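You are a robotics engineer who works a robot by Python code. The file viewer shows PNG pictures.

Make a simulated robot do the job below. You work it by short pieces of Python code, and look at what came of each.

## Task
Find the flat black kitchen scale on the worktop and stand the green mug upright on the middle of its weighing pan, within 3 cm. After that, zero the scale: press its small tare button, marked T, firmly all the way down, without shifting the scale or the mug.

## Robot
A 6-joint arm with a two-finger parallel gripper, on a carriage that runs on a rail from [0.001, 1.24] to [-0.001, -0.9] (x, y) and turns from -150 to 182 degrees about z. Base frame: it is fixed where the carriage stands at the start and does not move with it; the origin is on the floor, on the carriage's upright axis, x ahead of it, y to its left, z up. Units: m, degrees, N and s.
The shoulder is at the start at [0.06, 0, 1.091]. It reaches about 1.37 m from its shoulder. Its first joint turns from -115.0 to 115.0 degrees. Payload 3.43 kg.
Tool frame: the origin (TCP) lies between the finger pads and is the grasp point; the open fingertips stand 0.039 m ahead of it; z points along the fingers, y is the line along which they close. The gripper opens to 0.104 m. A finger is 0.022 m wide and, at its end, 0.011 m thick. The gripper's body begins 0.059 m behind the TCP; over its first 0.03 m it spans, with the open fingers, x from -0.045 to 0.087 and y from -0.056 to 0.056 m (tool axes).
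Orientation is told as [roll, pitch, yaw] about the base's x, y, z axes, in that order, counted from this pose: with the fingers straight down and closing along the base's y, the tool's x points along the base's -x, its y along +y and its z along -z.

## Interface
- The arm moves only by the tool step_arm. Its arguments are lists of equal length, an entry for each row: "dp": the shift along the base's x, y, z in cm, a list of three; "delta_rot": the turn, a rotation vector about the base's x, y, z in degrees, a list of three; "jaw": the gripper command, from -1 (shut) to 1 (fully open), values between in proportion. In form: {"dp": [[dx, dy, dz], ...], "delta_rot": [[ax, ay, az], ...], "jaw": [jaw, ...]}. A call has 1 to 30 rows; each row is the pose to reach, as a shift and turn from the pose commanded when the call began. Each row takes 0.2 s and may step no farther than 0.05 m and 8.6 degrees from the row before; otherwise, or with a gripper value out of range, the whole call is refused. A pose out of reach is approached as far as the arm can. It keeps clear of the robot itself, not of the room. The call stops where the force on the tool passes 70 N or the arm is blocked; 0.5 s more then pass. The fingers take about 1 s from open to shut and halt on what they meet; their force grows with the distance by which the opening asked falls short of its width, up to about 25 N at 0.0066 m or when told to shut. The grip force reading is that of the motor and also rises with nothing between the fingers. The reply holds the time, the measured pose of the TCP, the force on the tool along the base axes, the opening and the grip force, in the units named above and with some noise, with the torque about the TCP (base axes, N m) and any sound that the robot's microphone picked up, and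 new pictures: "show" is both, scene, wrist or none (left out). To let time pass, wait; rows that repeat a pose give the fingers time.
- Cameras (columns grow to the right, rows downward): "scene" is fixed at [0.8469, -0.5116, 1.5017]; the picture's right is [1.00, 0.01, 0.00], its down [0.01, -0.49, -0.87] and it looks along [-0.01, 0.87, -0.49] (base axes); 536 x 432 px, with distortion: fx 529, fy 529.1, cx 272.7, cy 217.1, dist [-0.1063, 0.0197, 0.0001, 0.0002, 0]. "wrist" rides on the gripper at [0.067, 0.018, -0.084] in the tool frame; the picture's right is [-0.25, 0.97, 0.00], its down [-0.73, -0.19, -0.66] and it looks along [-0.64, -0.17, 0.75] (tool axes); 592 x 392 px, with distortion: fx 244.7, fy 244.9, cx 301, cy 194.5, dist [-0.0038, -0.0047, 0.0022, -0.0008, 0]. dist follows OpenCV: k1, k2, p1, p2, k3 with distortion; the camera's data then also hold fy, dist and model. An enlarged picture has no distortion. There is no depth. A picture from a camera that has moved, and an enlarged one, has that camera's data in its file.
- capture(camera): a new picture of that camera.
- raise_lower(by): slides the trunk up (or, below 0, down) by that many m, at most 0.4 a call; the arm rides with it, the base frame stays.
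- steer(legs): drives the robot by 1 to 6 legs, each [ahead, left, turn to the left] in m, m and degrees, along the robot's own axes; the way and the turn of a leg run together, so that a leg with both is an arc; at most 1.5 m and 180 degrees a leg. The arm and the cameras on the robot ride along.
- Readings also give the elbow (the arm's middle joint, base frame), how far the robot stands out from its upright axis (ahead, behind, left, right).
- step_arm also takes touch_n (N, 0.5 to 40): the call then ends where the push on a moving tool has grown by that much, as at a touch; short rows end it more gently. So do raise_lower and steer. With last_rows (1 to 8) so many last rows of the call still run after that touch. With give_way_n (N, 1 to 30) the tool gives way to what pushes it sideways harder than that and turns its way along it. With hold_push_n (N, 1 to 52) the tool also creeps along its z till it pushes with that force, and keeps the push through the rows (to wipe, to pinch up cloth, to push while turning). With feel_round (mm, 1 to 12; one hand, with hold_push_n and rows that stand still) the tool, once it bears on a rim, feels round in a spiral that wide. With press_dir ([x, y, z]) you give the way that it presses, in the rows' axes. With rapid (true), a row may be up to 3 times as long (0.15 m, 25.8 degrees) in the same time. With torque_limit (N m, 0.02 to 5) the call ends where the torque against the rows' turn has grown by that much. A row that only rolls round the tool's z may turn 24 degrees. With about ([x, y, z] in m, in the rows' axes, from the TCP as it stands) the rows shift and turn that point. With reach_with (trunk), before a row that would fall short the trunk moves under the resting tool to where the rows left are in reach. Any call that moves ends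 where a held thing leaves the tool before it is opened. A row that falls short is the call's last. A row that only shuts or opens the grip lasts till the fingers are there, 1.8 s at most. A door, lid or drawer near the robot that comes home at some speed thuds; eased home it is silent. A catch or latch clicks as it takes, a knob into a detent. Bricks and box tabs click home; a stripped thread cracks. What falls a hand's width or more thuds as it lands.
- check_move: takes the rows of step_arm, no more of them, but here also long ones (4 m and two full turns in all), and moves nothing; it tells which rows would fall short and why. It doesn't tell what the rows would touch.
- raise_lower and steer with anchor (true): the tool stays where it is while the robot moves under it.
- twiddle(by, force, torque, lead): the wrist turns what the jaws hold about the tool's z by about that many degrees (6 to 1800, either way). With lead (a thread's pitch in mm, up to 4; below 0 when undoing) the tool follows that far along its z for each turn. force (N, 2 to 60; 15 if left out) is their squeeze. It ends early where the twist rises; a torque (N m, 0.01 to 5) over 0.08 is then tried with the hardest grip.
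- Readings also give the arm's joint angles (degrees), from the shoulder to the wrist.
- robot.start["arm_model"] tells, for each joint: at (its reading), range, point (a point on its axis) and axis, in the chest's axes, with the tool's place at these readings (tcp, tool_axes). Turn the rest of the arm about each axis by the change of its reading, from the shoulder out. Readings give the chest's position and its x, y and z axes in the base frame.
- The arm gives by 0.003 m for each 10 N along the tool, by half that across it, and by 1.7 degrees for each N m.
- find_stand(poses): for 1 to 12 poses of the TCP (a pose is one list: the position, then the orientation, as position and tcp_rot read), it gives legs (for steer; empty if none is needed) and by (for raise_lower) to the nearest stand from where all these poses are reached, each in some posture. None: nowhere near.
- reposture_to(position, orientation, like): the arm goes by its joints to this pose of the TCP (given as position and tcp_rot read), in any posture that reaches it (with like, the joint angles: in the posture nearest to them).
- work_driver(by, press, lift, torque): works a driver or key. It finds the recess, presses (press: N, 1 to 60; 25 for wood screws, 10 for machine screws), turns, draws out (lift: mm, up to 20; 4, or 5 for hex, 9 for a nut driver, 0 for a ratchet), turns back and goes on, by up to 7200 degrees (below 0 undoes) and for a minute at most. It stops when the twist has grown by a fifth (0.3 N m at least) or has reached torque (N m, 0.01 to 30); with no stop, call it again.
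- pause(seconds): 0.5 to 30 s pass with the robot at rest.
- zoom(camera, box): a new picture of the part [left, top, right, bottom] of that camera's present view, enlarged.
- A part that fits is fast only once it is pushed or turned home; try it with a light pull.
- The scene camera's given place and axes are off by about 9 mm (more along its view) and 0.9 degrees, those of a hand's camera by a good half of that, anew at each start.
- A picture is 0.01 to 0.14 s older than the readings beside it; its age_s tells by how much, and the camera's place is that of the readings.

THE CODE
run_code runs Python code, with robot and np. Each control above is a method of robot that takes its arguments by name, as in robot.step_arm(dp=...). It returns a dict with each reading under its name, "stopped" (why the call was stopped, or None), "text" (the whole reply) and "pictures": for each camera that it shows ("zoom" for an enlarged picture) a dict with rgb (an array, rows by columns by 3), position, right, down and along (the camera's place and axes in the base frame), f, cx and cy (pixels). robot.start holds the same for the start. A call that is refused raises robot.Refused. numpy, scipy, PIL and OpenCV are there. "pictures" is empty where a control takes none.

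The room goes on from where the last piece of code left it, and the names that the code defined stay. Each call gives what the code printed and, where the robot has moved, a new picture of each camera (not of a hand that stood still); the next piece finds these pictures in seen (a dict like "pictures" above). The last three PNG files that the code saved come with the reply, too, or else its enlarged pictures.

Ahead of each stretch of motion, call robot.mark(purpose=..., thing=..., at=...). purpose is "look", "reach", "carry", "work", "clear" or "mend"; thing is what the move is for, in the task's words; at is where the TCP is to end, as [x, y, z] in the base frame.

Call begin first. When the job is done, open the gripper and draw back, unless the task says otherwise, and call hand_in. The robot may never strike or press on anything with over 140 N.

Request:
begin()

```text
The code runs in /workdir/runs/start0.
t: 0.0
position: [0.6735, -0.1353, 1.1566]
tcp_rot: [0.0, 0.0, 0.0]
wrist_force: [-0.5, 0.1, -0.5]
wrist_torque: [0.03, -0.04, -0.01]
finger_gap: 0.1039
finger_force: 0.1
joint angles: [12.5, 23.0, 0.0, 119.6, 0.0, 37.4, -12.5]
elbow: [0.3663, -0.0675, 1.7084]
trunk travel left (down, up): [-0.706, 0.284]
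robot x, y, heading: [0.0023, 0.0039, 0.1]
stands out: [0.741, 0.285, 1.47, 1.13]
chest position: [-0.0006, 0.0002, 1.0912]
chest axes: [[1.0, 0.0, 0.0], [0.0, 1.0, 0.0], [0.0, 0.0, 1.0]]
at 0 s; pictures: scene, wrist
```

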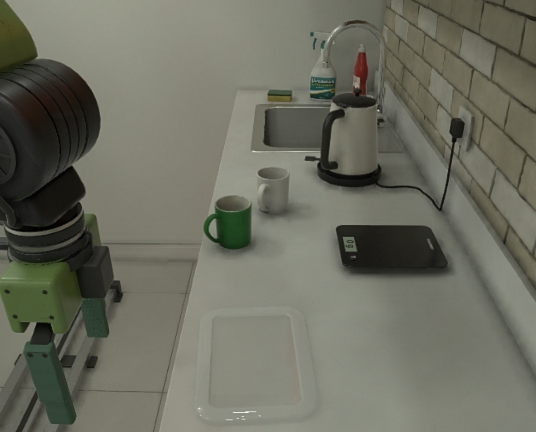

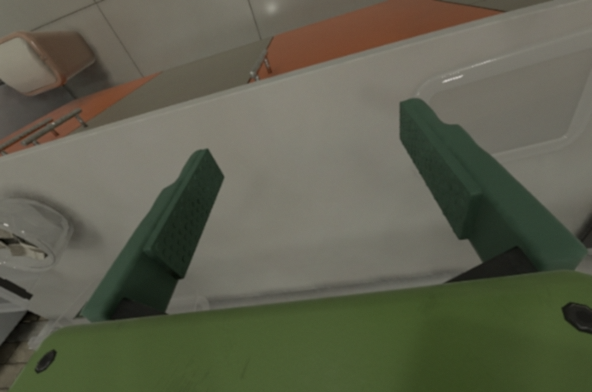

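```python
import json
print({k:v for k,v in robot.start.items() if k not in('pictures','text')})
for k,p in robot.start['pictures'].items(): print(k,{a:b for a,b in p.items() if a!='rgb'})
z1=robot.zoom(camera='scene',box=[190,155,310,255])
z2=robot.zoom(camera='scene',box=[325,195,455,295])
z3=robot.zoom(camera='scene',box=[325,220,395,280])
for z in (z1,z2,z3):
    print({a:b for a,b in z['pictures']['zoom'].items() if a!='rgb'}, z['pictures']['zoom']['rgb'].shape)
```

```text
{'stopped': None, 't': 0.0, 'position': [0.6735, -0.1353, 1.1566], 'tcp_rot': [0.0, 0.0, 0.0], 'wrist_force': [-0.5, 0.1, -0.5], 'wrist_torque': [0.03, -0.04, -0.01], 'finger_gap': 0.1039, 'finger_force': 0.1, 'joint angles': [12.5, 23.0, 0.0, 119.6, 0.0, 37.4, -12.5], 'elbow': [0.3663, -0.0675, 1.7084], 'trunk travel left (down, up)': [-0.706, 0.284], 'robot x, y, heading': [0.0023, 0.0039, 0.1], 'stands out': [0.741, 0.285, 1.47, 1.13], 'chest position': [-0.0006, 0.0002, 1.0912], 'chest axes': [[1.0, 0.0, 0.0], [0.0, 1.0, 0.0], [0.0, 0.0, 1.0]], 'arm_model': {'at': [12.53, 23.0, 0.0, 119.62, 0.0, 37.38, -12.53], 'range': [[-112.0, 112.0], [-18.0, 155.0], [0.0, 0.0], [2.0, 147.0], [-164.0, 164.0], [-115.0, 115.0], [-172.0, 172.0]], 'point': [[0.06, 0.0, -0.1], [0.06, 0.0, 0.0], [0.1389, -0.0175, 0.1905], [0.3649, -0.0678, 0.617], [0.4881, -0.0952, 0.5282], [0.6735, -0.1364, 0.2797], [0.6735, -0.1364, 0.2097]], 'axis': [[0.0, 0.0, -1.0], [0.217, 0.9762, 0.0], [0.0, 0.0, 0.0], [0.217, 0.9762, 0.0], [0.5927, -0.1318, -0.7946], [0.217, 0.9762, 0.0], [0.0, 0.0, -1.0]], 'slides': [False, False, False, False, False, False, False], 'tcp': [0.6735, -0.1364, 0.0652], 'tool_axes': [[-1.0, 0.0, 0.0], [0.0, 1.0, 0.0], [0.0, 0.0, -1.0]]}}
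scene {'position': array([ 0.8469, -0.5116,  1.5017]), 'right': array([0.9999, 0.0104, 0.    ]), 'down': array([ 0.0051, -0.49  , -0.8717]), 'along': array([-0.0091,  0.8717, -0.49  ]), 'f': 529.0, 'cx': 272.7, 'cy': 217.1, 'fy': 529.1, 'dist': array([-1.063e-01,  1.970e-02,  1.000e-04,  2.000e-04,  0.000e+00]), 'model': 'radial', 'age_s': 0.042}
wrist {'position': array([ 0.6077, -0.1174,  1.24  ]), 'right': array([ 2.527e-01,  9.676e-01, -7.000e-04]), 'down': array([ 0.7305, -0.1904,  0.6559]), 'along': array([ 0.6344, -0.1661, -0.7549]), 'f': 244.7, 'cx': 301.0, 'cy': 194.5, 'fy': 244.9, 'dist': array([-0.0038, -0.0047,  0.0022, -0.0008,  0.    ]), 'model': 'radial', 'age_s': 0.026}
{'position': array([ 0.8469, -0.5116,  1.5017]), 'right': array([0.9999, 0.0104, 0.    ]), 'down': array([ 0.0051, -0.49  , -0.8717]), 'along': array([-0.0091,  0.8717, -0.49  ]), 'f': 2286.5, 'cx': 366.7, 'cy': 269.4, 'age_s': 0.042} (434, 536, 3)
{'position': array([ 0.8469, -0.5116,  1.5017]), 'right': array([0.9999, 0.0104, 0.    ]), 'down': array([ 0.0051, -0.49  , -0.8717]), 'along': array([-0.0091,  0.8717, -0.49  ]), 'f': 2137.1, 'cx': -211.6, 'cy': 102.3, 'age_s': 0.042} (434, 536, 3)
{'position': array([ 0.8469, -0.5116,  1.5017]), 'right': array([0.9999, 0.0104, 0.    ]), 'down': array([ 0.0051, -0.49  , -0.8717]), 'along': array([-0.0091,  0.8717, -0.49  ]), 'f': 3801.2, 'cx': -362.6, 'cy': -21.0, 'age_s': 0.042} (434, 536, 3)
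at 0 s; pictures: 002_zoom.png, 003_zoom.png, 004_zoom.png
```

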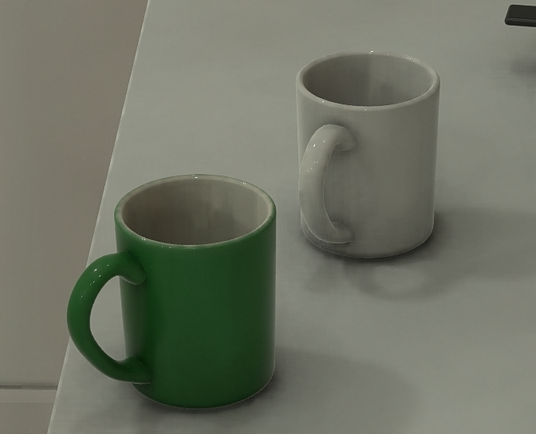

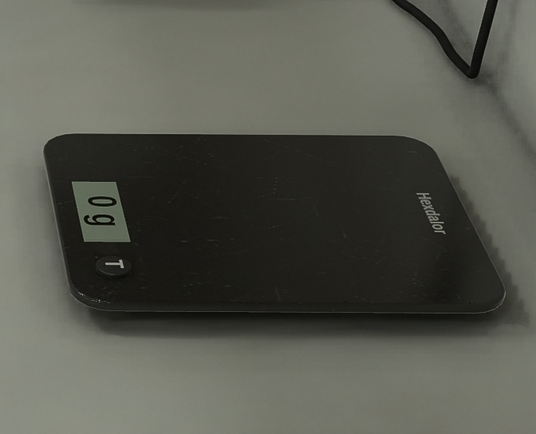

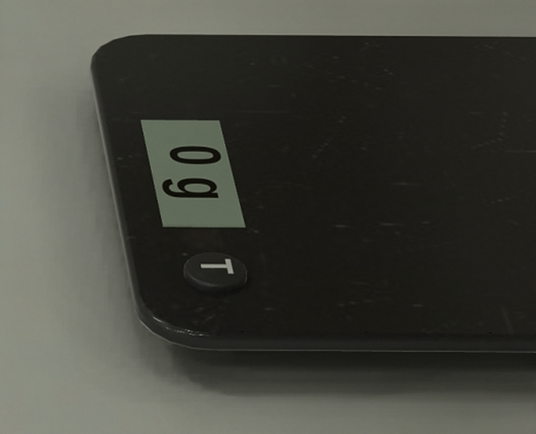

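```python
import cv2
from PIL import Image
def ray(p,u,v):
    if 'dist' in p:
        K=np.array([[p['f'],0,p['cx']],[0,p.get('fy',p['f']),p['cy']],[0,0,1]])
        x,y=cv2.undistortPoints(np.array([[[u,v]]],float),K,np.array(p['dist']))[0,0]
    else:
        x,y=(u-p['cx'])/p['f'],(v-p['cy'])/p['f']
    d=np.array(p['along'])+x*np.array(p['right'])+y*np.array(p['down'])
    return np.array(p['position']),d/np.linalg.norm(d)
def onz(p,u,v,z):
    o,d=ray(p,u,v); return o+d*(z-o[2])/d[2]
def proj(p,P):
    P=np.atleast_2d(P)-p['position']
    c=np.stack([P@p['right'],P@p['down'],P@p['along']],1)
    K=np.array([[p['f'],0,p['cx']],[0,p.get('fy',p['f']),p['cy']],[0,0,1]])
    return cv2.projectPoints(c,np.zeros(3),np.zeros(3),K,np.array(p.get('dist',np.zeros(5))))[0][:,0]
def tri(rs):
    A=np.zeros((3,3));b=np.zeros(3)
    for o,d in rs:
        M=np.eye(3)-np.outer(d,d);A+=M;b+=M@o
    P=np.linalg.solve(A,b)
    return P,[np.linalg.norm(np.cross(P-o,d)) for o,d in rs]
S0=robot.start['pictures']['scene'];W0=robot.start['pictures']['wrist']
Zm=z1['pictures']['zoom'];Zs=z2['pictures']['zoom'];Zb=z3['pictures']['zoom']
a=robot.zoom(camera='scene',box=[150,280,340,432])['pictures']['zoom']
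b=robot.zoom(camera='wrist',box=[370,0,592,180])['pictures']['zoom']
Za,Zw=a,b
print(a['rgb'].shape,b['rgb'].shape)
```

```text
(434, 536, 3) (393, 592, 3)
at 0 s; pictures: 005_zoom.png, 006_zoom.png
```

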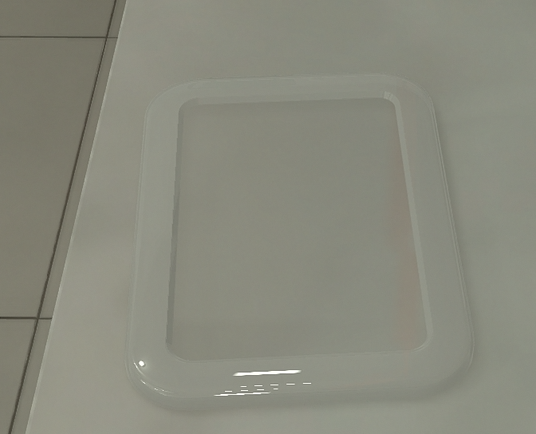

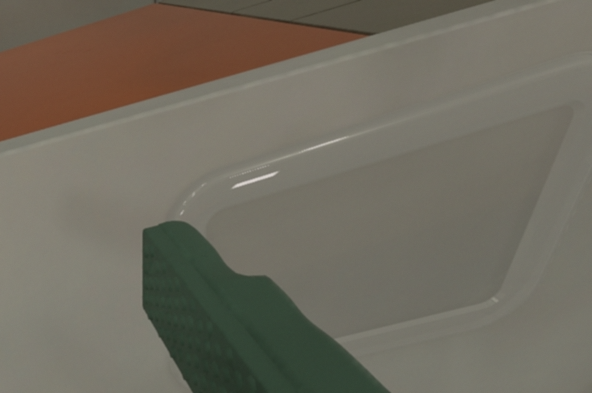

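```python
for s,w in [((170,357),(209,215)),((183,100),(581,101)),((394,94),(497,299))]:
    print(tri([ray(Za,*s),ray(Zw,*w)]))
for z in (0.86,0.88,0.9,0.92,0.94):
    print(z,'edge scene',onz(Za,127,0,z).round(3),onz(Za,27,432,z).round(3),'wrist',onz(Zw,0,152,z).round(3),onz(Zw,540,2,z).round(3),onz(W0,0,160,z).round(3))
    print('  mug base front',onz(Zm,200,408,z).round(3),'scale',[onz(Zs,*q,z+0.02).round(3) for q in [(38,134),(425,136),(515,305),(75,305),(114,265)]])
```

```text
(array([0.75588026, 0.01473222, 0.90209812]), [np.float64(0.010380437199178243), np.float64(0.01038043719917813)])
(array([0.73979003, 0.19713654, 0.91690659]), [np.float64(0.007748460187407785), np.float64(0.007748460187407671)])
(array([0.87043502, 0.21692719, 0.90596938]), [np.float64(0.007376963321756969), np.float64(0.007376963321757029)])
0.86 edge scene [0.675 0.366 0.86 ] [ 0.677 -0.01   0.86 ] wrist [ 0.703 -0.098  0.86 ] [0.704 0.216 0.86 ] [ 0.702 -0.719  0.86 ]
  mug base front [0.75  0.483 0.86 ] scale [array([0.98 , 0.558, 0.88 ]), array([1.203, 0.558, 0.88 ]), array([1.207, 0.388, 0.88 ]), array([0.983, 0.386, 0.88 ]), array([1.007, 0.423, 0.88 ])]
0.88 edge scene [0.68  0.339 0.88 ] [ 0.682 -0.025  0.88 ] wrist [ 0.698 -0.099  0.88 ] [0.699 0.198 0.88 ] [ 0.697 -0.688  0.88 ]
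  mug base front [0.753 0.452 0.88 ] scale [array([0.976, 0.524, 0.9  ]), array([1.192, 0.524, 0.9  ]), array([1.195, 0.359, 0.9  ]), array([0.979, 0.357, 0.9  ]), array([1.002, 0.393, 0.9  ])]
0.9 edge scene [0.686 0.311 0.9  ] [ 0.687 -0.041  0.9  ] wrist [ 0.693 -0.1    0.9  ] [0.694 0.181 0.9  ] [ 0.692 -0.656  0.9  ]
  mug base front [0.756 0.421 0.9  ] scale [array([0.972, 0.49 , 0.92 ]), array([1.18, 0.49, 0.92]), array([1.183, 0.33 , 0.92 ]), array([0.974, 0.328, 0.92 ]), array([0.997, 0.362, 0.92 ])]
0.92 edge scene [0.691 0.284 0.92 ] [ 0.693 -0.057  0.92 ] wrist [ 0.688 -0.101  0.92 ] [0.689 0.163 0.92 ] [ 0.687 -0.624  0.92 ]
  mug base front [0.759 0.39  0.92 ] scale [array([0.967, 0.455, 0.94 ]), array([1.169, 0.455, 0.94 ]), array([1.172, 0.301, 0.94 ]), array([0.97 , 0.299, 0.94 ]), array([0.992, 0.332, 0.94 ])]
0.94 edge scene [0.697 0.257 0.94 ] [ 0.698 -0.072  0.94 ] wrist [ 0.683 -0.102  0.94 ] [0.684 0.146 0.94 ] [ 0.682 -0.593  0.94 ]
  mug base front [0.762 0.359 0.94 ] scale [array([0.963, 0.421, 0.96 ]), array([1.157, 0.421, 0.96 ]), array([1.16 , 0.272, 0.96 ]), array([0.966, 0.27 , 0.96 ]), array([0.987, 0.302, 0.96 ])]
at 0 s; pictures: none, as the robot has not moved
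```

```python
from scipy.optimize import least_squares
from scipy.spatial.transform import Rotation as R
Zg=robot.zoom(camera='scene',box=[190,185,270,255])['pictures']['zoom']
def fitc(P):
    P=np.array(P)[:,:2]
    r=least_squares(lambda q:np.linalg.norm(P-q[:2],axis=1)-q[2],[*P.mean(0),0.04]);return r.x,np.abs(r.fun).max()
rim=[(114,213),(276,208),(195,174),(195,249),(140,185),(250,184),(140,239),(250,236)]
base=[(200,408),(274,372),(160,403),(245,400)]
for zt in (0.9,0.91):
    print(zt,fitc([onz(Zm,*q,zt) for q in base]))
    for h in (0.085,0.09,0.095,0.1): print('  ',h,fitc([onz(Zm,*q,zt+h) for q in rim]))
p0=np.array(robot.start['position'])
T=[([0.753,0.45,1.09],45),([0.753,0.45,0.98],45),([1.09,0.42,1.05],-20),([1.09,0.42,1.0],-20),([1.09,0.42,1.11],-20),([1.0,0.37,0.97],10)]
r=robot.check_move(dp=[list((np.array(p)-p0)*100) for p,y in T],delta_rot=[[0,0,y] for p,y in T],jaw=[1]*len(T))
print(r['text'])
Zh=robot.zoom(camera='scene',box=[0,200,200,432])['pictures']['zoom']
```

```text
0.9 (array([0.75475134, 0.45656358, 0.0361422 ]), np.float64(0.00039851791203397713))
   0.085 (array([0.75347738, 0.46522183, 0.03856292]), np.float64(0.0009314299909448792))
   0.09 (array([0.75438141, 0.45576932, 0.03818975]), np.float64(0.0009224167337813019))
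   0.095 (array([0.75528544, 0.44631682, 0.03781659]), np.float64(0.0009134034768115556))
   0.1 (array([0.75618947, 0.43686431, 0.03744342]), np.float64(0.0009043902197024278))
0.91 (array([0.75628281, 0.44047311, 0.03554153]), np.float64(0.00039189471259605535))
   0.085 (array([0.75528544, 0.44631682, 0.03781659]), np.float64(0.0009134034768115556))
   0.09 (array([0.75618947, 0.43686431, 0.03744342]), np.float64(0.0009043902197024278))
   0.095 (array([0.7570935 , 0.42741181, 0.03707026]), np.float64(0.0008953769626034863))
   0.1 (array([0.75799754, 0.4179593 , 0.03669709]), np.float64(0.0008863637053173196))
would fall short: row 1, 2, 3, 4, 5, 6 (row 1: the arm would meet the robot's body; short by 0.193 m and 14.0 degrees; no clear posture reaches the last pose from here; it does with the tool turned by [-3.0, 15.0, 0.0] degrees about the base axes; with reach_with the robot looks for a place from which the rows are in reach)
at 0 s; pictures: scene, wrist, 007_zoom.png, 009_zoom.png
```

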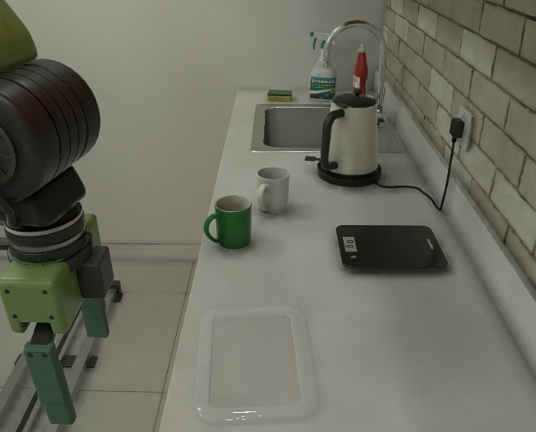

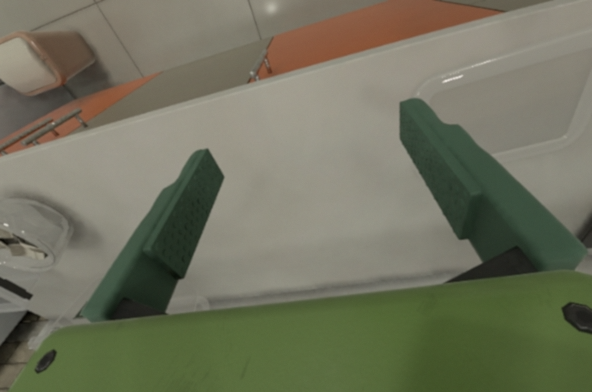

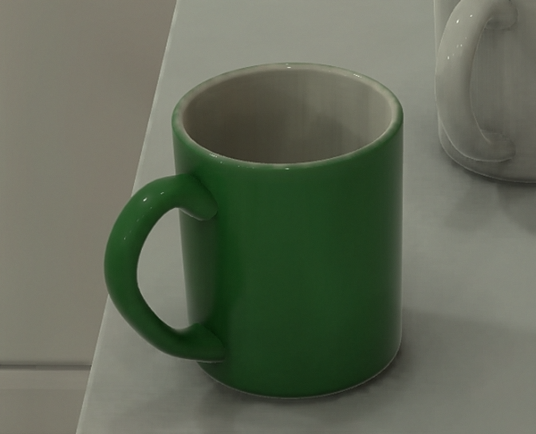

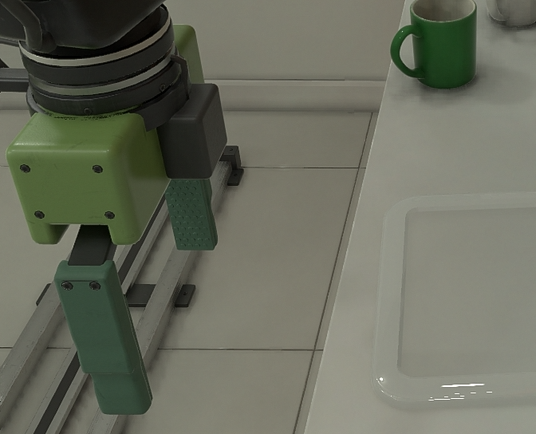

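```python
r=robot.find_stand(poses=[[*p,0,0,y] for p,y in T]);print(r['text'])
for p,y in T:
    print(p,y,robot.find_stand(poses=[[*p,0,0,y]])['text'])
for p,y in [([0.753,0.45,1.09],0),([0.753,0.45,1.16],45),([0.753,0.2,1.09],45),([0.753,0.45,1.09],-45)]:
    print(p,y,robot.check_move(dp=[list((np.array(p)-p0)*100)],delta_rot=[[0,0,y]],jaw=[1])['text'])
for dy in (0.3,0.4,0.5,0.585):
    r=robot.check_move(dp=[list((np.array(p)-[0,dy,0]-p0)*100) for p,y in T],delta_rot=[[0,0,y] for p,y in T],jaw=[1]*len(T))
    print(dy,r['text'])
```

```text
legs: [[0.0003, 0.299, 0.0]]
by: 0.1
[0.753, 0.45, 1.09] 45 legs: [[0.0, 0.0, 15.0]]
by: 0.0
[0.753, 0.45, 0.98] 45 legs: [[0.0, 0.0, 15.0]]
by: 0.0
[1.09, 0.42, 1.05] -20 legs: [[0.0002, 0.224, 0.0]]
by: 0.1
[1.09, 0.42, 1.0] -20 legs: [[0.0002, 0.224, 0.0]]
by: 0.0
[1.09, 0.42, 1.11] -20 legs: [[0.0002, 0.224, 0.0]]
by: 0.1
[1.0, 0.37, 0.97] 10 legs: [[0.0002, 0.1504, 0.0]]
by: 0.0
[0.753, 0.45, 1.09] 0 would fall short: row 1 (row 1: the arm would meet the robot's body; short by 0.193 m and 0.0 degrees; no clear posture reaches the last pose from here; with reach_with the robot looks for a place from which the rows are in reach)
[0.753, 0.45, 1.16] 45 would fall short: row 1 (row 1: the arm would meet the robot's body; short by 0.192 m and 14.0 degrees; no clear posture reaches the last pose from here; with reach_with the robot looks for a place from which the rows are in reach)
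[0.753, 0.2, 1.09] 45 every row is in reach
[0.753, 0.45, 1.09] -45 would fall short: row 1 (row 1: the arm would meet the robot's body; short by 0.193 m and 14.0 degrees; no clear posture reaches the last pose from here; with reach_with the robot looks for a place from which the rows are in reach)
0.3 every row is in reach
0.4 every row is in reach
0.5 every row is in reach
0.585 every row is in reach
at 0 s; pictures: scene, wrist
```

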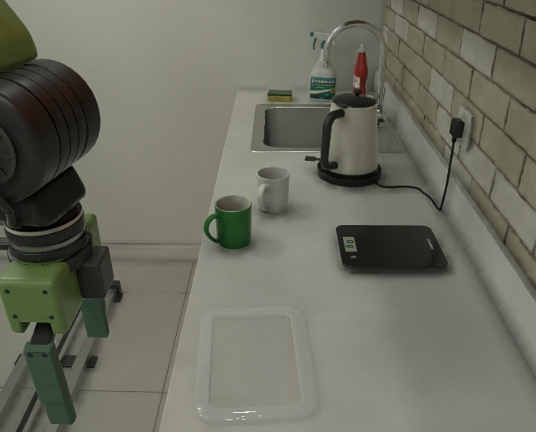

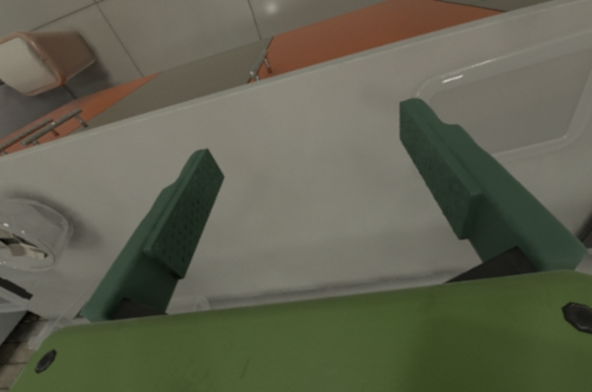

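```python
robot.mark(purpose='reach',thing='green mug',at=[0.6735,0.285,1.157])
r=robot.steer(legs=[[0,0.42,0]]);print(r['text'])
last=r
```

```text
t: 2.5
position: [0.6735, 0.2858, 1.1561]
tcp_rot: [-0.1, 0.0, 0.1]
wrist_force: [-0.9, -0.1, 0.0]
wrist_torque: [-0.02, -0.02, 0.0]
finger_gap: 0.1039
finger_force: 0.1
joint angles: [12.5, 23.0, 0.0, 119.6, -0.1, 37.4, -12.4]
elbow: [0.3651, 0.3541, 1.7066]
trunk travel left (down, up): [-0.706, 0.284]
robot x, y, heading: [0.0016, 0.4238, 0.1]
stands out: [0.741, 0.284, 1.049, 1.551]
chest position: [0.0015, 0.4204, 1.0907]
chest axes: [[1.0, 0.0017, -0.0001], [-0.0017, 1.0, -0.0007], [0.0, 0.0007, 1.0]]
at 3 s; pictures: scene, wrist
```

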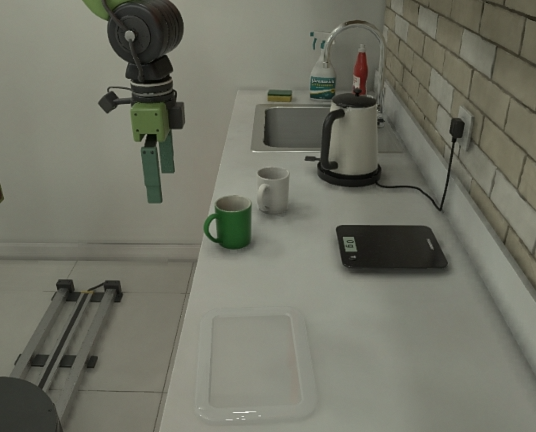

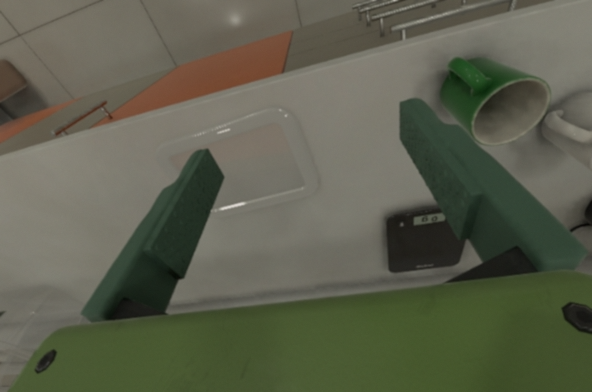

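```python
W1=seen['wrist'];S1=seen['scene']
W1m=robot.zoom(camera='wrist',box=[420,45,580,155])['pictures']['zoom']
W1s=robot.zoom(camera='wrist',box=[370,195,490,280])['pictures']['zoom']
W1l=robot.zoom(camera='wrist',box=[145,95,335,225])['pictures']['zoom']
```

```text
at 3 s; pictures: 029_zoom.png, 030_zoom.png, 031_zoom.png
```

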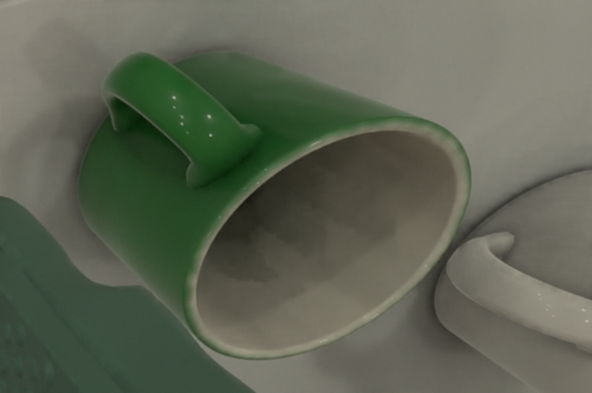

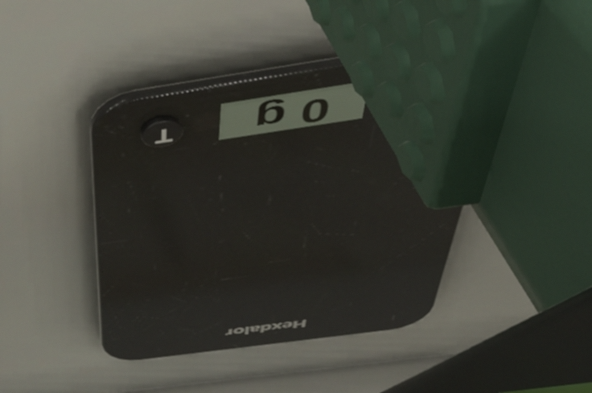

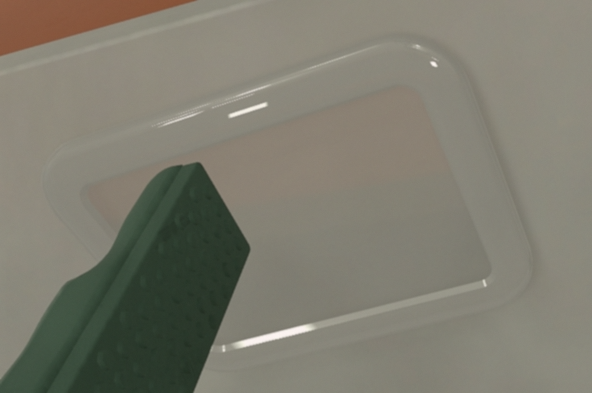

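```python
S1f=robot.zoom(camera='scene',box=[90,85,230,210])['pictures']['zoom']
p=np.array(last['position'])
print(proj(S1f,[p+[sx*0.011,sy,-0.039] for sy in(-0.063,0.052) for sx in(-1,1)]))
```

```text
[[274.54062782 402.67434932]
 [322.11103964 402.90411057]
 [318.09646007 299.71959288]
 [360.55053901 299.90244287]]
at 3 s; pictures: 032_zoom.png
```

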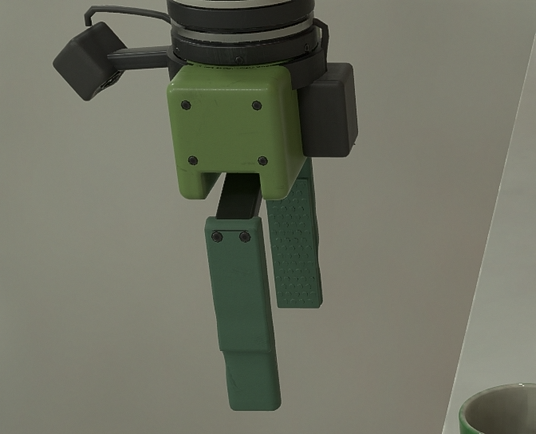

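```python
def corr(p,q):
    # q: rotvec (cam axes), shift (cam axes)
    M=np.stack([p['right'],p['down'],p['along']],1)
    M2=M@R.from_rotvec(q[:3]).as_matrix()
    o=dict(p);o['position']=np.array(p['position'])+M@q[3:];o['right'],o['down'],o['along']=M2.T
    return o
def ang(p,P,uv):
    o,d=ray(p,*uv);e=(P-o)/np.linalg.norm(P-o);x=e-d
    a=np.cross(p['down'],d);a/=np.linalg.norm(a);b=np.cross(d,a)
    return np.array([x@a,x@b])
p1=np.array(last['position'])
known=[('s',S1f,p1+[-0.011,-0.063,-0.039],(230,411)),('s',S1f,p1+[0.011,-0.063,-0.039],(280,411)),
('s',S1f,p1+[-0.011,0.052,-0.039],(278,308)),('s',S1f,p1+[0.011,0.052,-0.039],(321,308)),
('s',Zh,p0+[-0.011,-0.063,-0.039],(101,415)),('s',Zh,p0+[0.011,-0.063,-0.039],(147,415)),
('s',Zh,p0+[-0.011,0.052,-0.039],(177,250)),('s',Zh,p0+[0.011,0.052,-0.039],(215,250))]
pts={'l1':[('s',Za,(170,357)),('w',Zw,(209,215)),('w',W1l,(80,188))],
'l2':[('s',Za,(183,100)),('w',Zw,(581,101)),('w',W1l,(413,86))],
'l3':[('s',Za,(394,94)),('w',Zw,(497,299)),('w',W1l,(491,283))],
'T':[('s',Zb,(215,268)),('w',W1s,(162,134))],
'd1':[('s',Zb,(162.5,227)),('w',W1s,(220,103))],
'd2':[('s',Zb,(245.5,227.5)),('w',W1s,(218.5,139.5))]}
rims=[('s',Zg,[(171,117),(404,112),(288,62),(288,169),(210,77),(368,76),(210,156),(368,153)]),
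('w',W1m,[(471,180),(400,116),(255,360),(185,300),(300,148),(400,299),(225,210),(445,129),(205,345)])]
def ba(verbose=True):
    names=list(pts)
    x0=np.concatenate([np.zeros(12),[0.77,0.45,0.995,0.038]]+[tri([ray(p,*uv) for c,p,uv in pts[n]])[0] for n in names])
    def f(x):
        q={'s':x[:6],'w':x[6:12]};res=[]
        res+=list(x[:3]/np.radians(0.6))+list(x[3:6]/0.007)+list(x[6:9]/np.radians(0.35))+list(x[9:12]/0.0035)
        for c,p,P,uv in known: res+=list(ang(corr(p,q[c]),P,uv)/(0.002 if c=='s' else 0.008))
        for i,n in enumerate(names):
            for c,p,uv in pts[n]: res+=list(ang(corr(p,q[c]),x[16+3*i:19+3*i],uv)/(0.004 if n[0]=='l' else 0.002))
        for c,p,L in rims:
            pc=corr(p,q[c])
            for uv in L: res.append((np.linalg.norm(onz(pc,*uv,x[14])[:2]-x[12:14])-x[15])/0.001)
        return np.array(res)
    r=least_squares(f,x0,x_scale=0.01);x=r.x
    sd=np.sqrt(np.diag(np.linalg.inv(r.jac.T@r.jac)))
    print('rms',np.sqrt(np.mean(r.fun**2)),'max',np.abs(r.fun).max())
    print('scene',np.degrees(x[:3]).round(2),x[3:6].round(4),'wrist',np.degrees(x[6:9]).round(2),x[9:12].round(4))
    print('mug',x[12:16].round(4),sd[12:16].round(4))
    out={}
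    for i,n in enumerate(names): out[n]=x[16+3*i:19+3*i];print(n,out[n].round(4),sd[16+3*i:19+3*i].round(4))
    return x[:6],x[6:12],x[12:16],out
qs,qw,mug,PT=ba()
for zt in (0.9,0.905,0.91,0.915): print(zt,fitc([onz(corr(Zm,qs),*q,zt) for q in base]))
h,e=tri([ray(corr(Zg,qs),*(193,190)),ray(corr(W1m,qw),*(226,155))]);print(h,e,np.degrees(np.arctan2(*(h[:2]-mug[:2])[::-1])))
h=onz(corr(W1m,qw),130,72,mug[2]-0.05);print(h,np.degrees(np.arctan2(*(h[:2]-mug[:2])[::-1])))
```

```text
rms 0.38556367096753896 max 1.4666172139889129
scene [ 0.35  0.54 -0.29] [ 0.0103 -0.0004  0.01  ] wrist [-0.18 -0.05 -0.05] [-0.002  -0.0013  0.0012]
mug [0.7726 0.499  0.975  0.0399] [0.0016 0.0037 0.0025 0.0003]
l1 [0.7689 0.0272 0.8872] [0.0024 0.0035 0.0035]
l2 [0.7543 0.2285 0.8918] [0.0024 0.0034 0.0032]
l3 [0.887  0.2359 0.893 ] [0.0027 0.0037 0.0035]
T [1.0225 0.4064 0.9005] [0.003  0.0039 0.0039]
d1 [1.0106 0.4313 0.8983] [0.003  0.004  0.0039]
d2 [1.035  0.4316 0.8985] [0.0031 0.004  0.0039]
0.9 (array([0.77534298, 0.47113891, 0.03653008]), np.float64(0.00032557728521299956))
0.905 (array([0.7760273 , 0.4629861 , 0.03622421]), np.float64(0.00032285120458810934))
0.91 (array([0.77671163, 0.45483329, 0.03591834]), np.float64(0.0003201251239098868))
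0.915 (array([0.77739595, 0.44668048, 0.03561247]), np.float64(0.0003173990431802054))
[0.74119606 0.47313465 0.95839717] [np.float64(0.00045777691623763976), np.float64(0.00045777691623774617)] -140.56485329403543
[0.71958055 0.45596158 0.92495889] -140.9564583646765
at 3 s; pictures: none, as the robot has not moved
```

```python
cmd_p=np.array(last['position']);cmd_R=R.from_euler('xyz',last['tcp_rot'],degrees=True)
def rows_to(P,rpy,jaw,n,via=None,j0=None):
    R1=R.from_euler('xyz',rpy,degrees=True) if not isinstance(rpy,R) else rpy
    rv=(R1*cmd_R.inv()).as_rotvec(degrees=True)
    t=np.arange(1,n+1)/n;s=t*t*(3-2*t)
    C=np.array([cmd_p]+list(via or [])+[P],float)
    from scipy.special import comb
    u=np.linspace(0,1,400);k=len(C)-1
    B=sum(comb(k,i)*(u**i*(1-u)**(k-i))[:,None]*C[i] for i in range(k+1))
    L=np.r_[0,np.cumsum(np.linalg.norm(np.diff(B,axis=0),axis=1))]
    Q=np.stack([np.interp(s*L[-1],L,B[:,i]) for i in range(3)],1)
    J=[jaw]*n if j0 is None else list(j0+(jaw-j0)*t)
    return dict(dp=((Q-cmd_p)*100).tolist(),delta_rot=(s[:,None]*rv).tolist(),jaw=J),R1
def go(P,rpy,jaw,n,via=None,j0=None,**kw):
    global cmd_p,cmd_R,last
    rows,R1=rows_to(P,rpy,jaw,n,via,j0)
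    last=robot.step_arm(**rows,**kw)
    cmd_p=np.array(P,float);cmd_R=R1
    if last['stopped']: cmd_p=np.array(last['position'])
    print(last['text']);return last
P=[0.7726,0.499,1.06]
robot.mark(purpose='reach',thing='green mug',at=P)
go(P,[0,0,39],1,10);
```

```text
t: 4.9
position: [0.7707, 0.4986, 1.06]
tcp_rot: [-0.3, 0.1, 38.9]
wrist_force: [-0.6, 0.5, -0.8]
wrist_torque: [0.02, 0.02, -0.04]
finger_gap: 0.1039
finger_force: 0.2
joint angles: [-6.2, 34.3, 0.0, 112.8, -0.4, 32.9, -32.2]
elbow: [0.4825, 0.4662, 1.6358]
joints allow a turn about the tool's z of: [200.0, -140.0]
trunk travel left (down, up): [-0.706, 0.284]
robot x, y, heading: [0.0016, 0.4234, 0.1]
stands out: [0.836, 0.284, 1.05, 1.551]
chest position: [-0.0006, 0.4198, 1.0911]
chest axes: [[1.0, 0.0016, -0.0002], [-0.0016, 1.0, 0.0], [0.0002, 0.0, 1.0]]
at 5 s; pictures: scene, wrist
```

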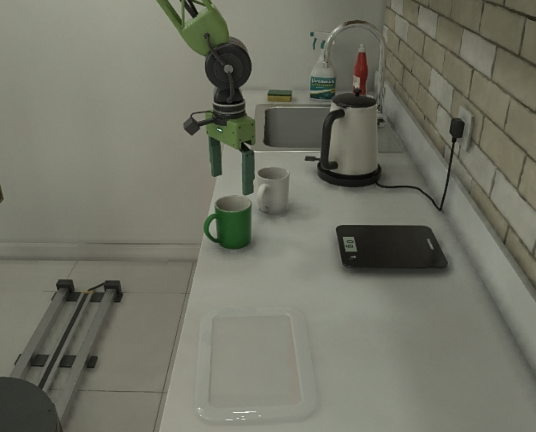

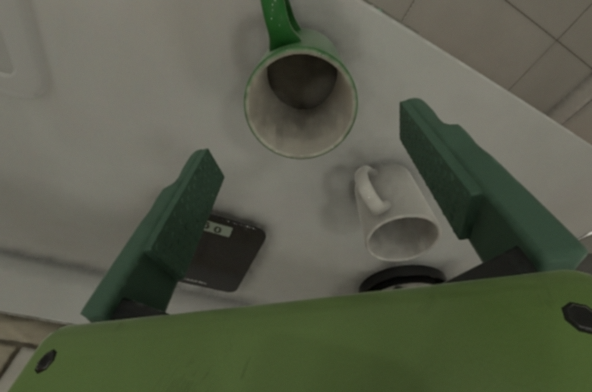

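```python
W2=seen['wrist'];S2=seen['scene'];p2=np.array(last['position'])
W2m=robot.zoom(camera='wrist',box=[200,30,400,165])['pictures']['zoom']
th=np.linspace(0,2*np.pi,36)
im=W2m['rgb'].copy()
for u,v in proj(corr(W2m,qw),np.c_[mug[0]+mug[3]*np.cos(th),mug[1]+mug[3]*np.sin(th),th*0+mug[2]]): cv2.circle(im,(int(round(u)),int(round(v))),1,(255,0,0),-1)
Image.fromarray(im).save('a.png')
W2s=robot.zoom(camera='wrist',box=[160,205,290,300])['pictures']['zoom'];Image.fromarray(W2s['rgb']).save('b.png')
S2f=robot.zoom(camera='scene',box=[175,130,305,255])['pictures']['zoom'];Image.fromarray(S2f['rgb']).save('c.png')
```

```text
at 5 s; pictures: a.png, b.png, c.png
```

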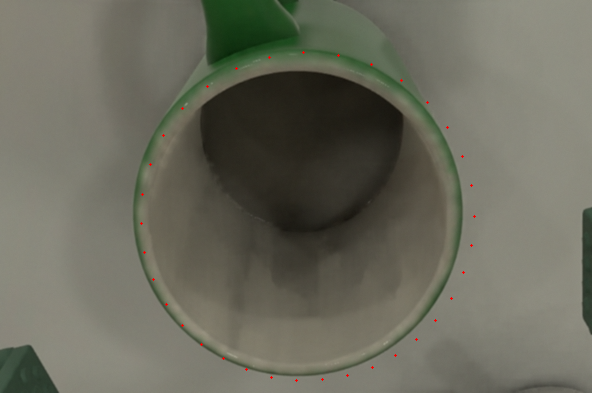

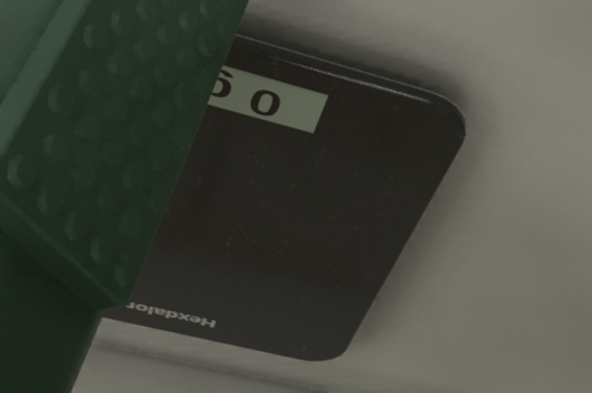

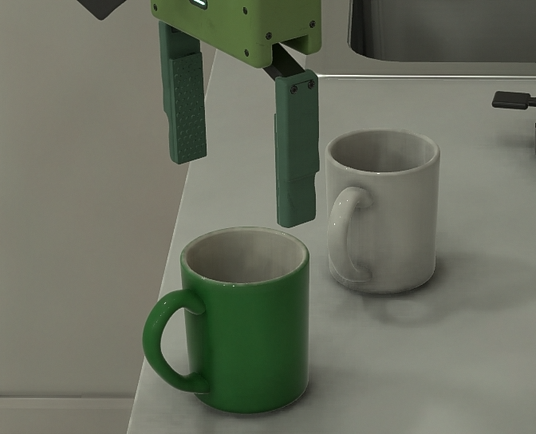

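```python
rims.append(('w',W2m,[(133.5,212),(463,212),(300,376),(300,48),(181,328),(415,328),(182,96),(415,97)]))
pts['d3']=[('s',Zb,(140.5,120)),('w',W2s,(328,95))]
pts['d4']=[('s',Zb,(219.5,121)),('w',W2s,(313.5,133.5))]
def tool(p,rpy,v): return np.array(p)+R.from_euler('xyz',rpy,degrees=True).apply(np.array(v)*[-1,1,-1])
known.append(('s',S2f,tool(p2,last['tcp_rot'],[0.011,-0.063,-0.039]),(289,228)))
known.append(('s',S2f,tool(p2,last['tcp_rot'],[-0.011,0.052,-0.039]),(207,155)))
qs,qw,mug,PT=ba()
zs=np.mean([PT[k][2] for k in('d1','d2','d3','d4')]);print('zs',zs)
for zt in (0.875,0.88,0.885): print(zt,fitc([onz(corr(Zm,qs),*q,zt) for q in base]))
def ortho(p,z,x0=0.96,x1=1.26,y0=0.33,y1=0.61,s=0.0005):
    X,Y=np.meshgrid(np.arange(x0,x1,s),np.arange(y1,y0,-s))
    uv=proj(p,np.c_[X.ravel(),Y.ravel(),np.full(X.size,z)]).astype(np.float32)
    return cv2.remap(p['rgb'],uv[:,0].reshape(X.shape),uv[:,1].reshape(X.shape),cv2.INTER_LINEAR)
Image.fromarray(ortho(corr(Zs,qs),zs)).save('a.png')
Image.fromarray(ortho(corr(W1s,qw),zs)).save('b.png')
Image.fromarray(ortho(corr(W2s,qw),zs)).save('c.png')
```

```text
rms 3.653666893732333 max 20.351017727978782
scene [ 3.44  2.03 -2.44] [-0.0134  0.0257  0.0157] wrist [-1.48  0.06 -0.2 ] [-0.0049  0.0215 -0.0249]
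mug [0.7773 0.4958 1.0115 0.0404] [0.0011 0.0015 0.0014 0.0002]
l1 [0.7768 0.0219 0.924 ] [0.0019 0.0023 0.0029]
l2 [0.7619 0.2238 0.9272] [0.0018 0.0022 0.0028]
l3 [0.8933 0.2317 0.9329] [0.0023 0.0026 0.003 ]
T [1.0227 0.4016 0.9486] [0.0026 0.0026 0.0031]
d1 [1.0109 0.4261 0.9462] [0.0026 0.0027 0.0031]
d2 [1.0346 0.4264 0.9473] [0.0027 0.0027 0.0032]
d3 [1.0102 0.4903 0.9428] [0.0026 0.0022 0.0029]
d4 [1.034  0.4907 0.9432] [0.0027 0.0023 0.0029]
zs 0.9448759025545566
0.875 (array([0.77394101, 0.58585945, 0.042457  ]), np.float64(0.00022621897707535837))
0.88 (array([0.77443974, 0.57666917, 0.04210117]), np.float64(0.0002243230261725765))
0.885 (array([0.77493848, 0.56747889, 0.04174533]), np.float64(0.00022242707531061612))
at 5 s; pictures: a.png, b.png, c.png
```

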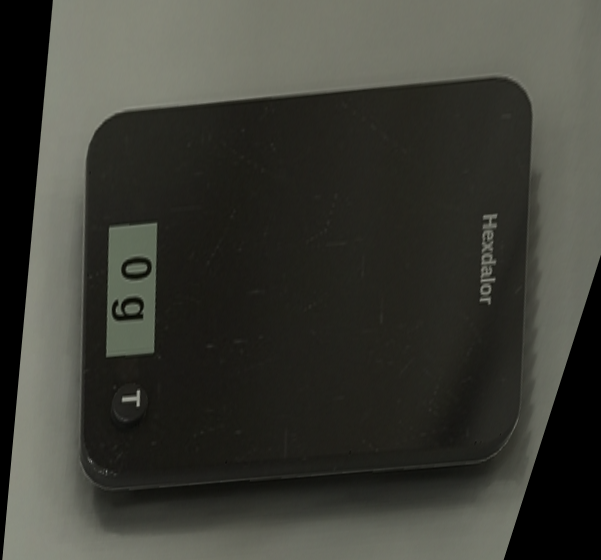

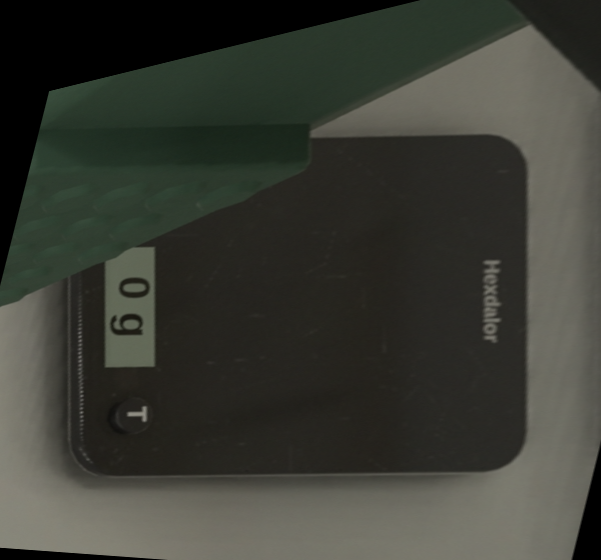

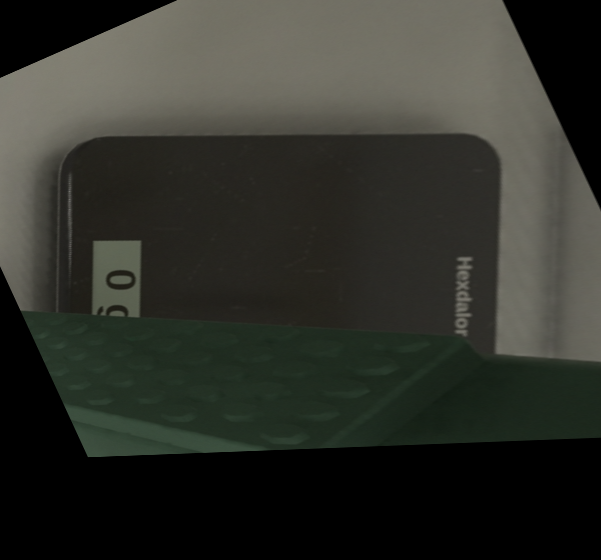

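```python
known[-2]=('s',S2f,tool(p2,last['tcp_rot'],[0.011,-0.063,0.039]),(289,228))
known[-1]=('s',S2f,tool(p2,last['tcp_rot'],[-0.011,0.052,0.039]),(207,155))
qs,qw,mug,PT=ba()
zs=np.mean([PT[k][2] for k in('d1','d2','d3','d4')]);print('zs',zs)
for zt in (0.875,0.88,0.885): print(zt,fitc([onz(corr(Zm,qs),*q,zt) for q in base]))
Image.fromarray(ortho(corr(Zs,qs),zs)).save('a.png')
Image.fromarray(ortho(corr(W1s,qw),zs)).save('b.png')
Image.fromarray(ortho(corr(W2s,qw),zs)).save('c.png')
```

```text
rms 0.3987343852167616 max 1.5550981610855572
scene [ 0.31  0.51 -0.2 ] [ 0.0109 -0.0007  0.0099] wrist [-0.28 -0.37 -0.14] [-0.001  -0.0009  0.0011]
mug [0.7729 0.4969 0.9755 0.0397] [0.0011 0.0015 0.0015 0.0002]
l1 [0.7691 0.0252 0.8885] [0.0019 0.0022 0.0029]
l2 [0.7552 0.2267 0.8913] [0.0018 0.0022 0.0028]
l3 [0.8879 0.2339 0.8928] [0.0023 0.0025 0.0031]
T [1.0222 0.4041 0.9013] [0.0027 0.0026 0.0032]
d1 [1.0103 0.4289 0.8991] [0.0027 0.0027 0.0033]
d2 [1.0346 0.4291 0.8993] [0.0028 0.0027 0.0033]
d3 [1.0102 0.4891 0.8983] [0.0026 0.0022 0.003 ]
d4 [1.0345 0.4894 0.8982] [0.0027 0.0022 0.003 ]
zs 0.8986903436286189
0.875 (array([0.77192278, 0.51078825, 0.03796801]), np.float64(0.0003510350236647225))
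0.88 (array([0.77261176, 0.50264829, 0.03766301]), np.float64(0.00034821512947482564))
0.885 (array([0.77330075, 0.49450833, 0.03735801]), np.float64(0.0003453952351065853))
at 5 s; pictures: a.png, b.png, c.png
```

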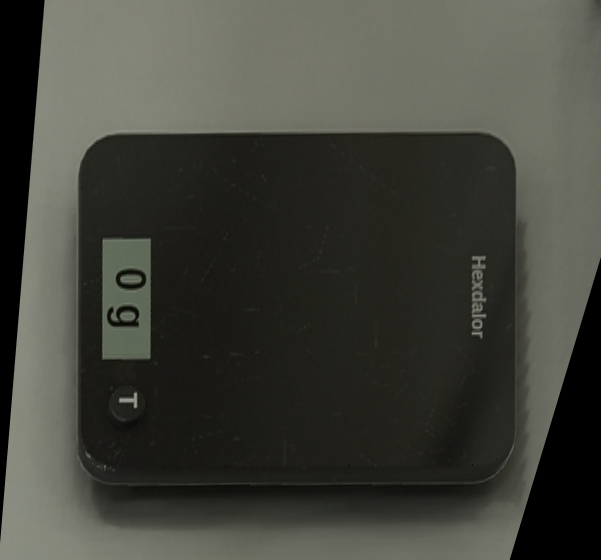

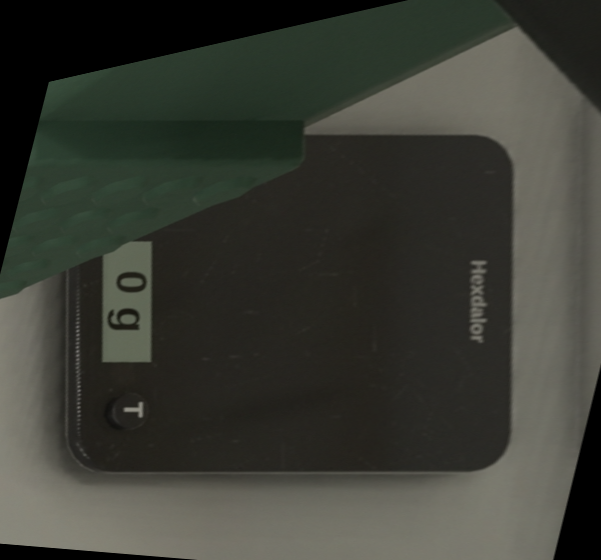

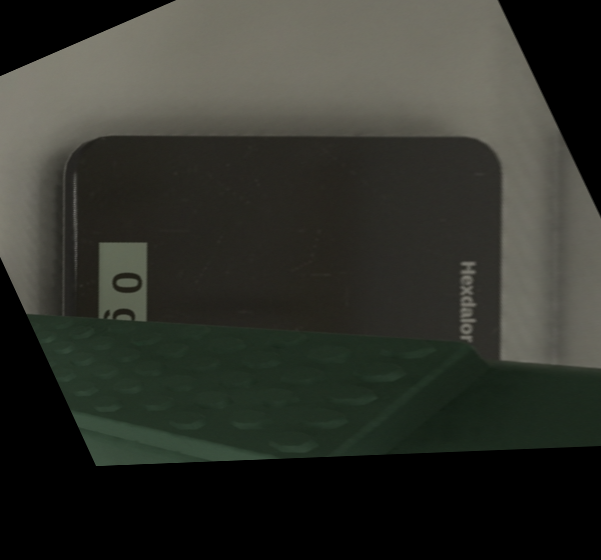

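```python
T=[([0.774,0.497,0.955],39),([0.774,0.497,1.02],39),([1.115,0.459,1.03],-15),([1.115,0.459,0.97],-15),([1.115,0.459,1.07],-15),([1.023,0.405,1.05],0),([1.023,0.405,0.94],0)]
c=robot.check_move(dp=[list((np.array(p)-cmd_p)*100) for p,y in T],delta_rot=[[0,0,y-39] for p,y in T],jaw=[1]*len(T))['text'];print(c)
if 'every row' in c:
    P=[0.774,0.497,0.955]
    robot.mark(purpose='reach',thing='green mug',at=P)
    go(P,[0,0,39],1,7)
    if not last['stopped']:
        go(P,[0,0,39],-1,1)
```

```text
every row is in reach
t: 6.6
position: [0.7742, 0.4966, 0.9546]
tcp_rot: [-0.3, 0.0, 38.9]
wrist_force: [-0.3, -0.2, -0.9]
wrist_torque: [-0.01, 0.03, 0.0]
finger_gap: 0.1039
finger_force: 0.0
joint angles: [-6.0, 41.8, 0.0, 115.1, -0.5, 22.9, -32.3]
elbow: [0.5517, 0.4713, 1.5719]
joints allow a turn about the tool's z of: [200.0, -140.0]
trunk travel left (down, up): [-0.706, 0.284]
robot x, y, heading: [0.0016, 0.4234, 0.1]
stands out: [0.836, 0.284, 1.05, 1.551]
chest position: [-0.0006, 0.4197, 1.0911]
chest axes: [[1.0, 0.0016, -0.0002], [-0.0016, 1.0, 0.0001], [0.0002, -0.0001, 1.0]]
t: 7.8
position: [0.7744, 0.497, 0.9563]
tcp_rot: [-0.2, -0.2, 38.9]
wrist_force: [0.5, 0.0, 0.3]
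mean force: [-0.5, 0.34, 0.3]
wrist_torque: [-0.07, -0.03, -0.02]
finger_gap: 0.0781
finger_force: 24.8
joint angles: [-6.0, 41.8, 0.0, 115.2, 0.0, 22.8, -32.8]
elbow: [0.5501, 0.4722, 1.5744]
joints allow a turn about the tool's z of: [200.0, -140.0]
trunk travel left (down, up): [-0.706, 0.284]
robot x, y, heading: [0.0016, 0.4234, 0.1]
stands out: [0.835, 0.285, 1.05, 1.551]
chest position: [-0.0008, 0.4199, 1.0911]
chest axes: [[1.0, 0.0017, 0.0], [-0.0017, 1.0, -0.0001], [0.0, 0.0001, 1.0]]
at 8 s; pictures: scene, wrist
```

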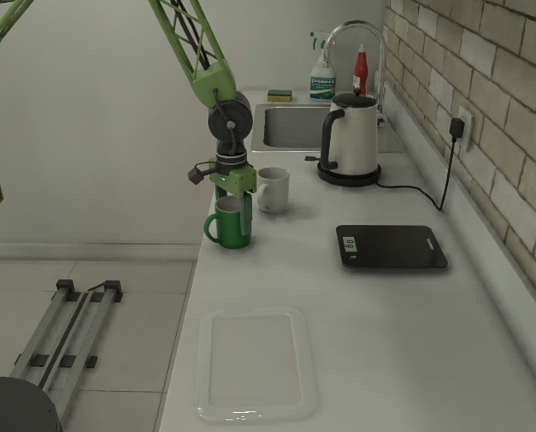

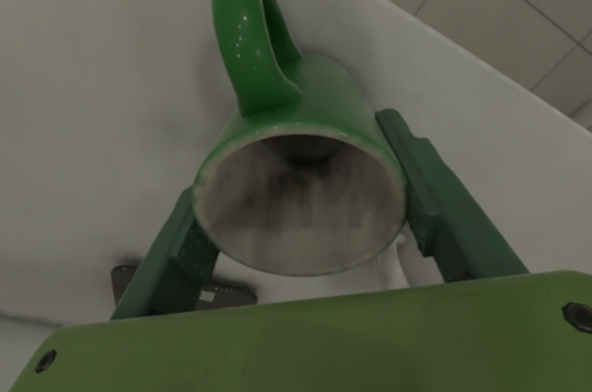

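```python
robot.mark(purpose='carry',thing='green mug',at=[1.114,0.459,0.972])
go([1.114,0.459,0.99],[0,0,-20],-1,18,via=[[0.774,0.497,1.06],[1.114,0.459,1.06]]);
```

```text
t: 11.9
position: [1.115, 0.4584, 0.9895]
tcp_rot: [0.2, -0.2, -20.0]
wrist_force: [-0.9, -0.1, -2.3]
wrist_torque: [0.02, -0.01, 0.03]
finger_gap: 0.0781
finger_force: 24.4
joint angles: [-1.9, 61.2, 0.0, 57.1, 0.1, 61.3, 22.0]
elbow: [0.6855, 0.4445, 1.3824]
joints allow a turn about the tool's z of: [150.0, -190.0]
trunk travel left (down, up): [-0.706, 0.284]
robot x, y, heading: [0.0017, 0.4234, 0.1]
stands out: [1.169, 0.285, 1.05, 1.551]
chest position: [-0.0009, 0.4197, 1.0911]
chest axes: [[1.0, 0.0016, 0.0001], [-0.0016, 1.0, 0.0], [-0.0001, 0.0, 1.0]]
at 12 s; pictures: scene, wrist
```

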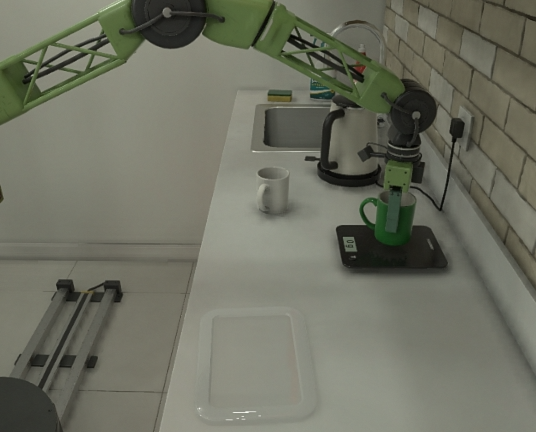

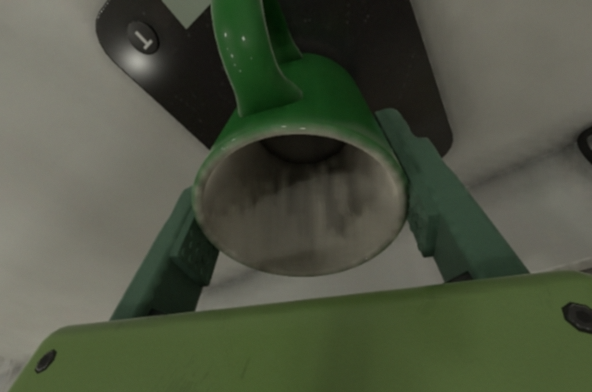

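```python
W3=seen['wrist']
W3b=robot.zoom(camera='wrist',box=[85,0,215,90])['pictures']['zoom']
print(onz(corr(W3,qw),143,37,0.901))
go([1.114,0.459,0.966],[0,0,-20],-1,10,touch_n=2.5)
S4=robot.zoom(camera='scene',box=[325,180,455,285])['pictures']['zoom']
```

```text
[1.02484719 0.40551894 0.901     ]
t: 14.1
position: [1.1164, 0.4574, 0.9745]
tcp_rot: [0.1, 0.0, -19.9]
wrist_force: [-0.2, 0.2, -2.0]
wrist_torque: [0.01, -0.04, -0.03]
finger_gap: 0.0781
finger_force: 25.0
joint angles: [-1.9, 62.1, 0.0, 57.3, 0.1, 60.5, 21.9]
elbow: [0.6962, 0.443, 1.3718]
joints allow a turn about the tool's z of: [150.0, -190.0]
trunk travel left (down, up): [-0.706, 0.284]
robot x, y, heading: [0.0016, 0.4234, 0.1]
stands out: [1.171, 0.284, 1.05, 1.551]
chest position: [-0.0006, 0.4198, 1.091]
chest axes: [[1.0, 0.0016, -0.0001], [-0.0016, 1.0, 0.0], [0.0001, 0.0, 1.0]]
stopped in row 9: the force on the tool changed by as much as was asked; the commanded pose now lies on the row's line, as far along as the tool got
at 14 s; pictures: scene, wrist, 044_zoom.png, 046_zoom.png
```

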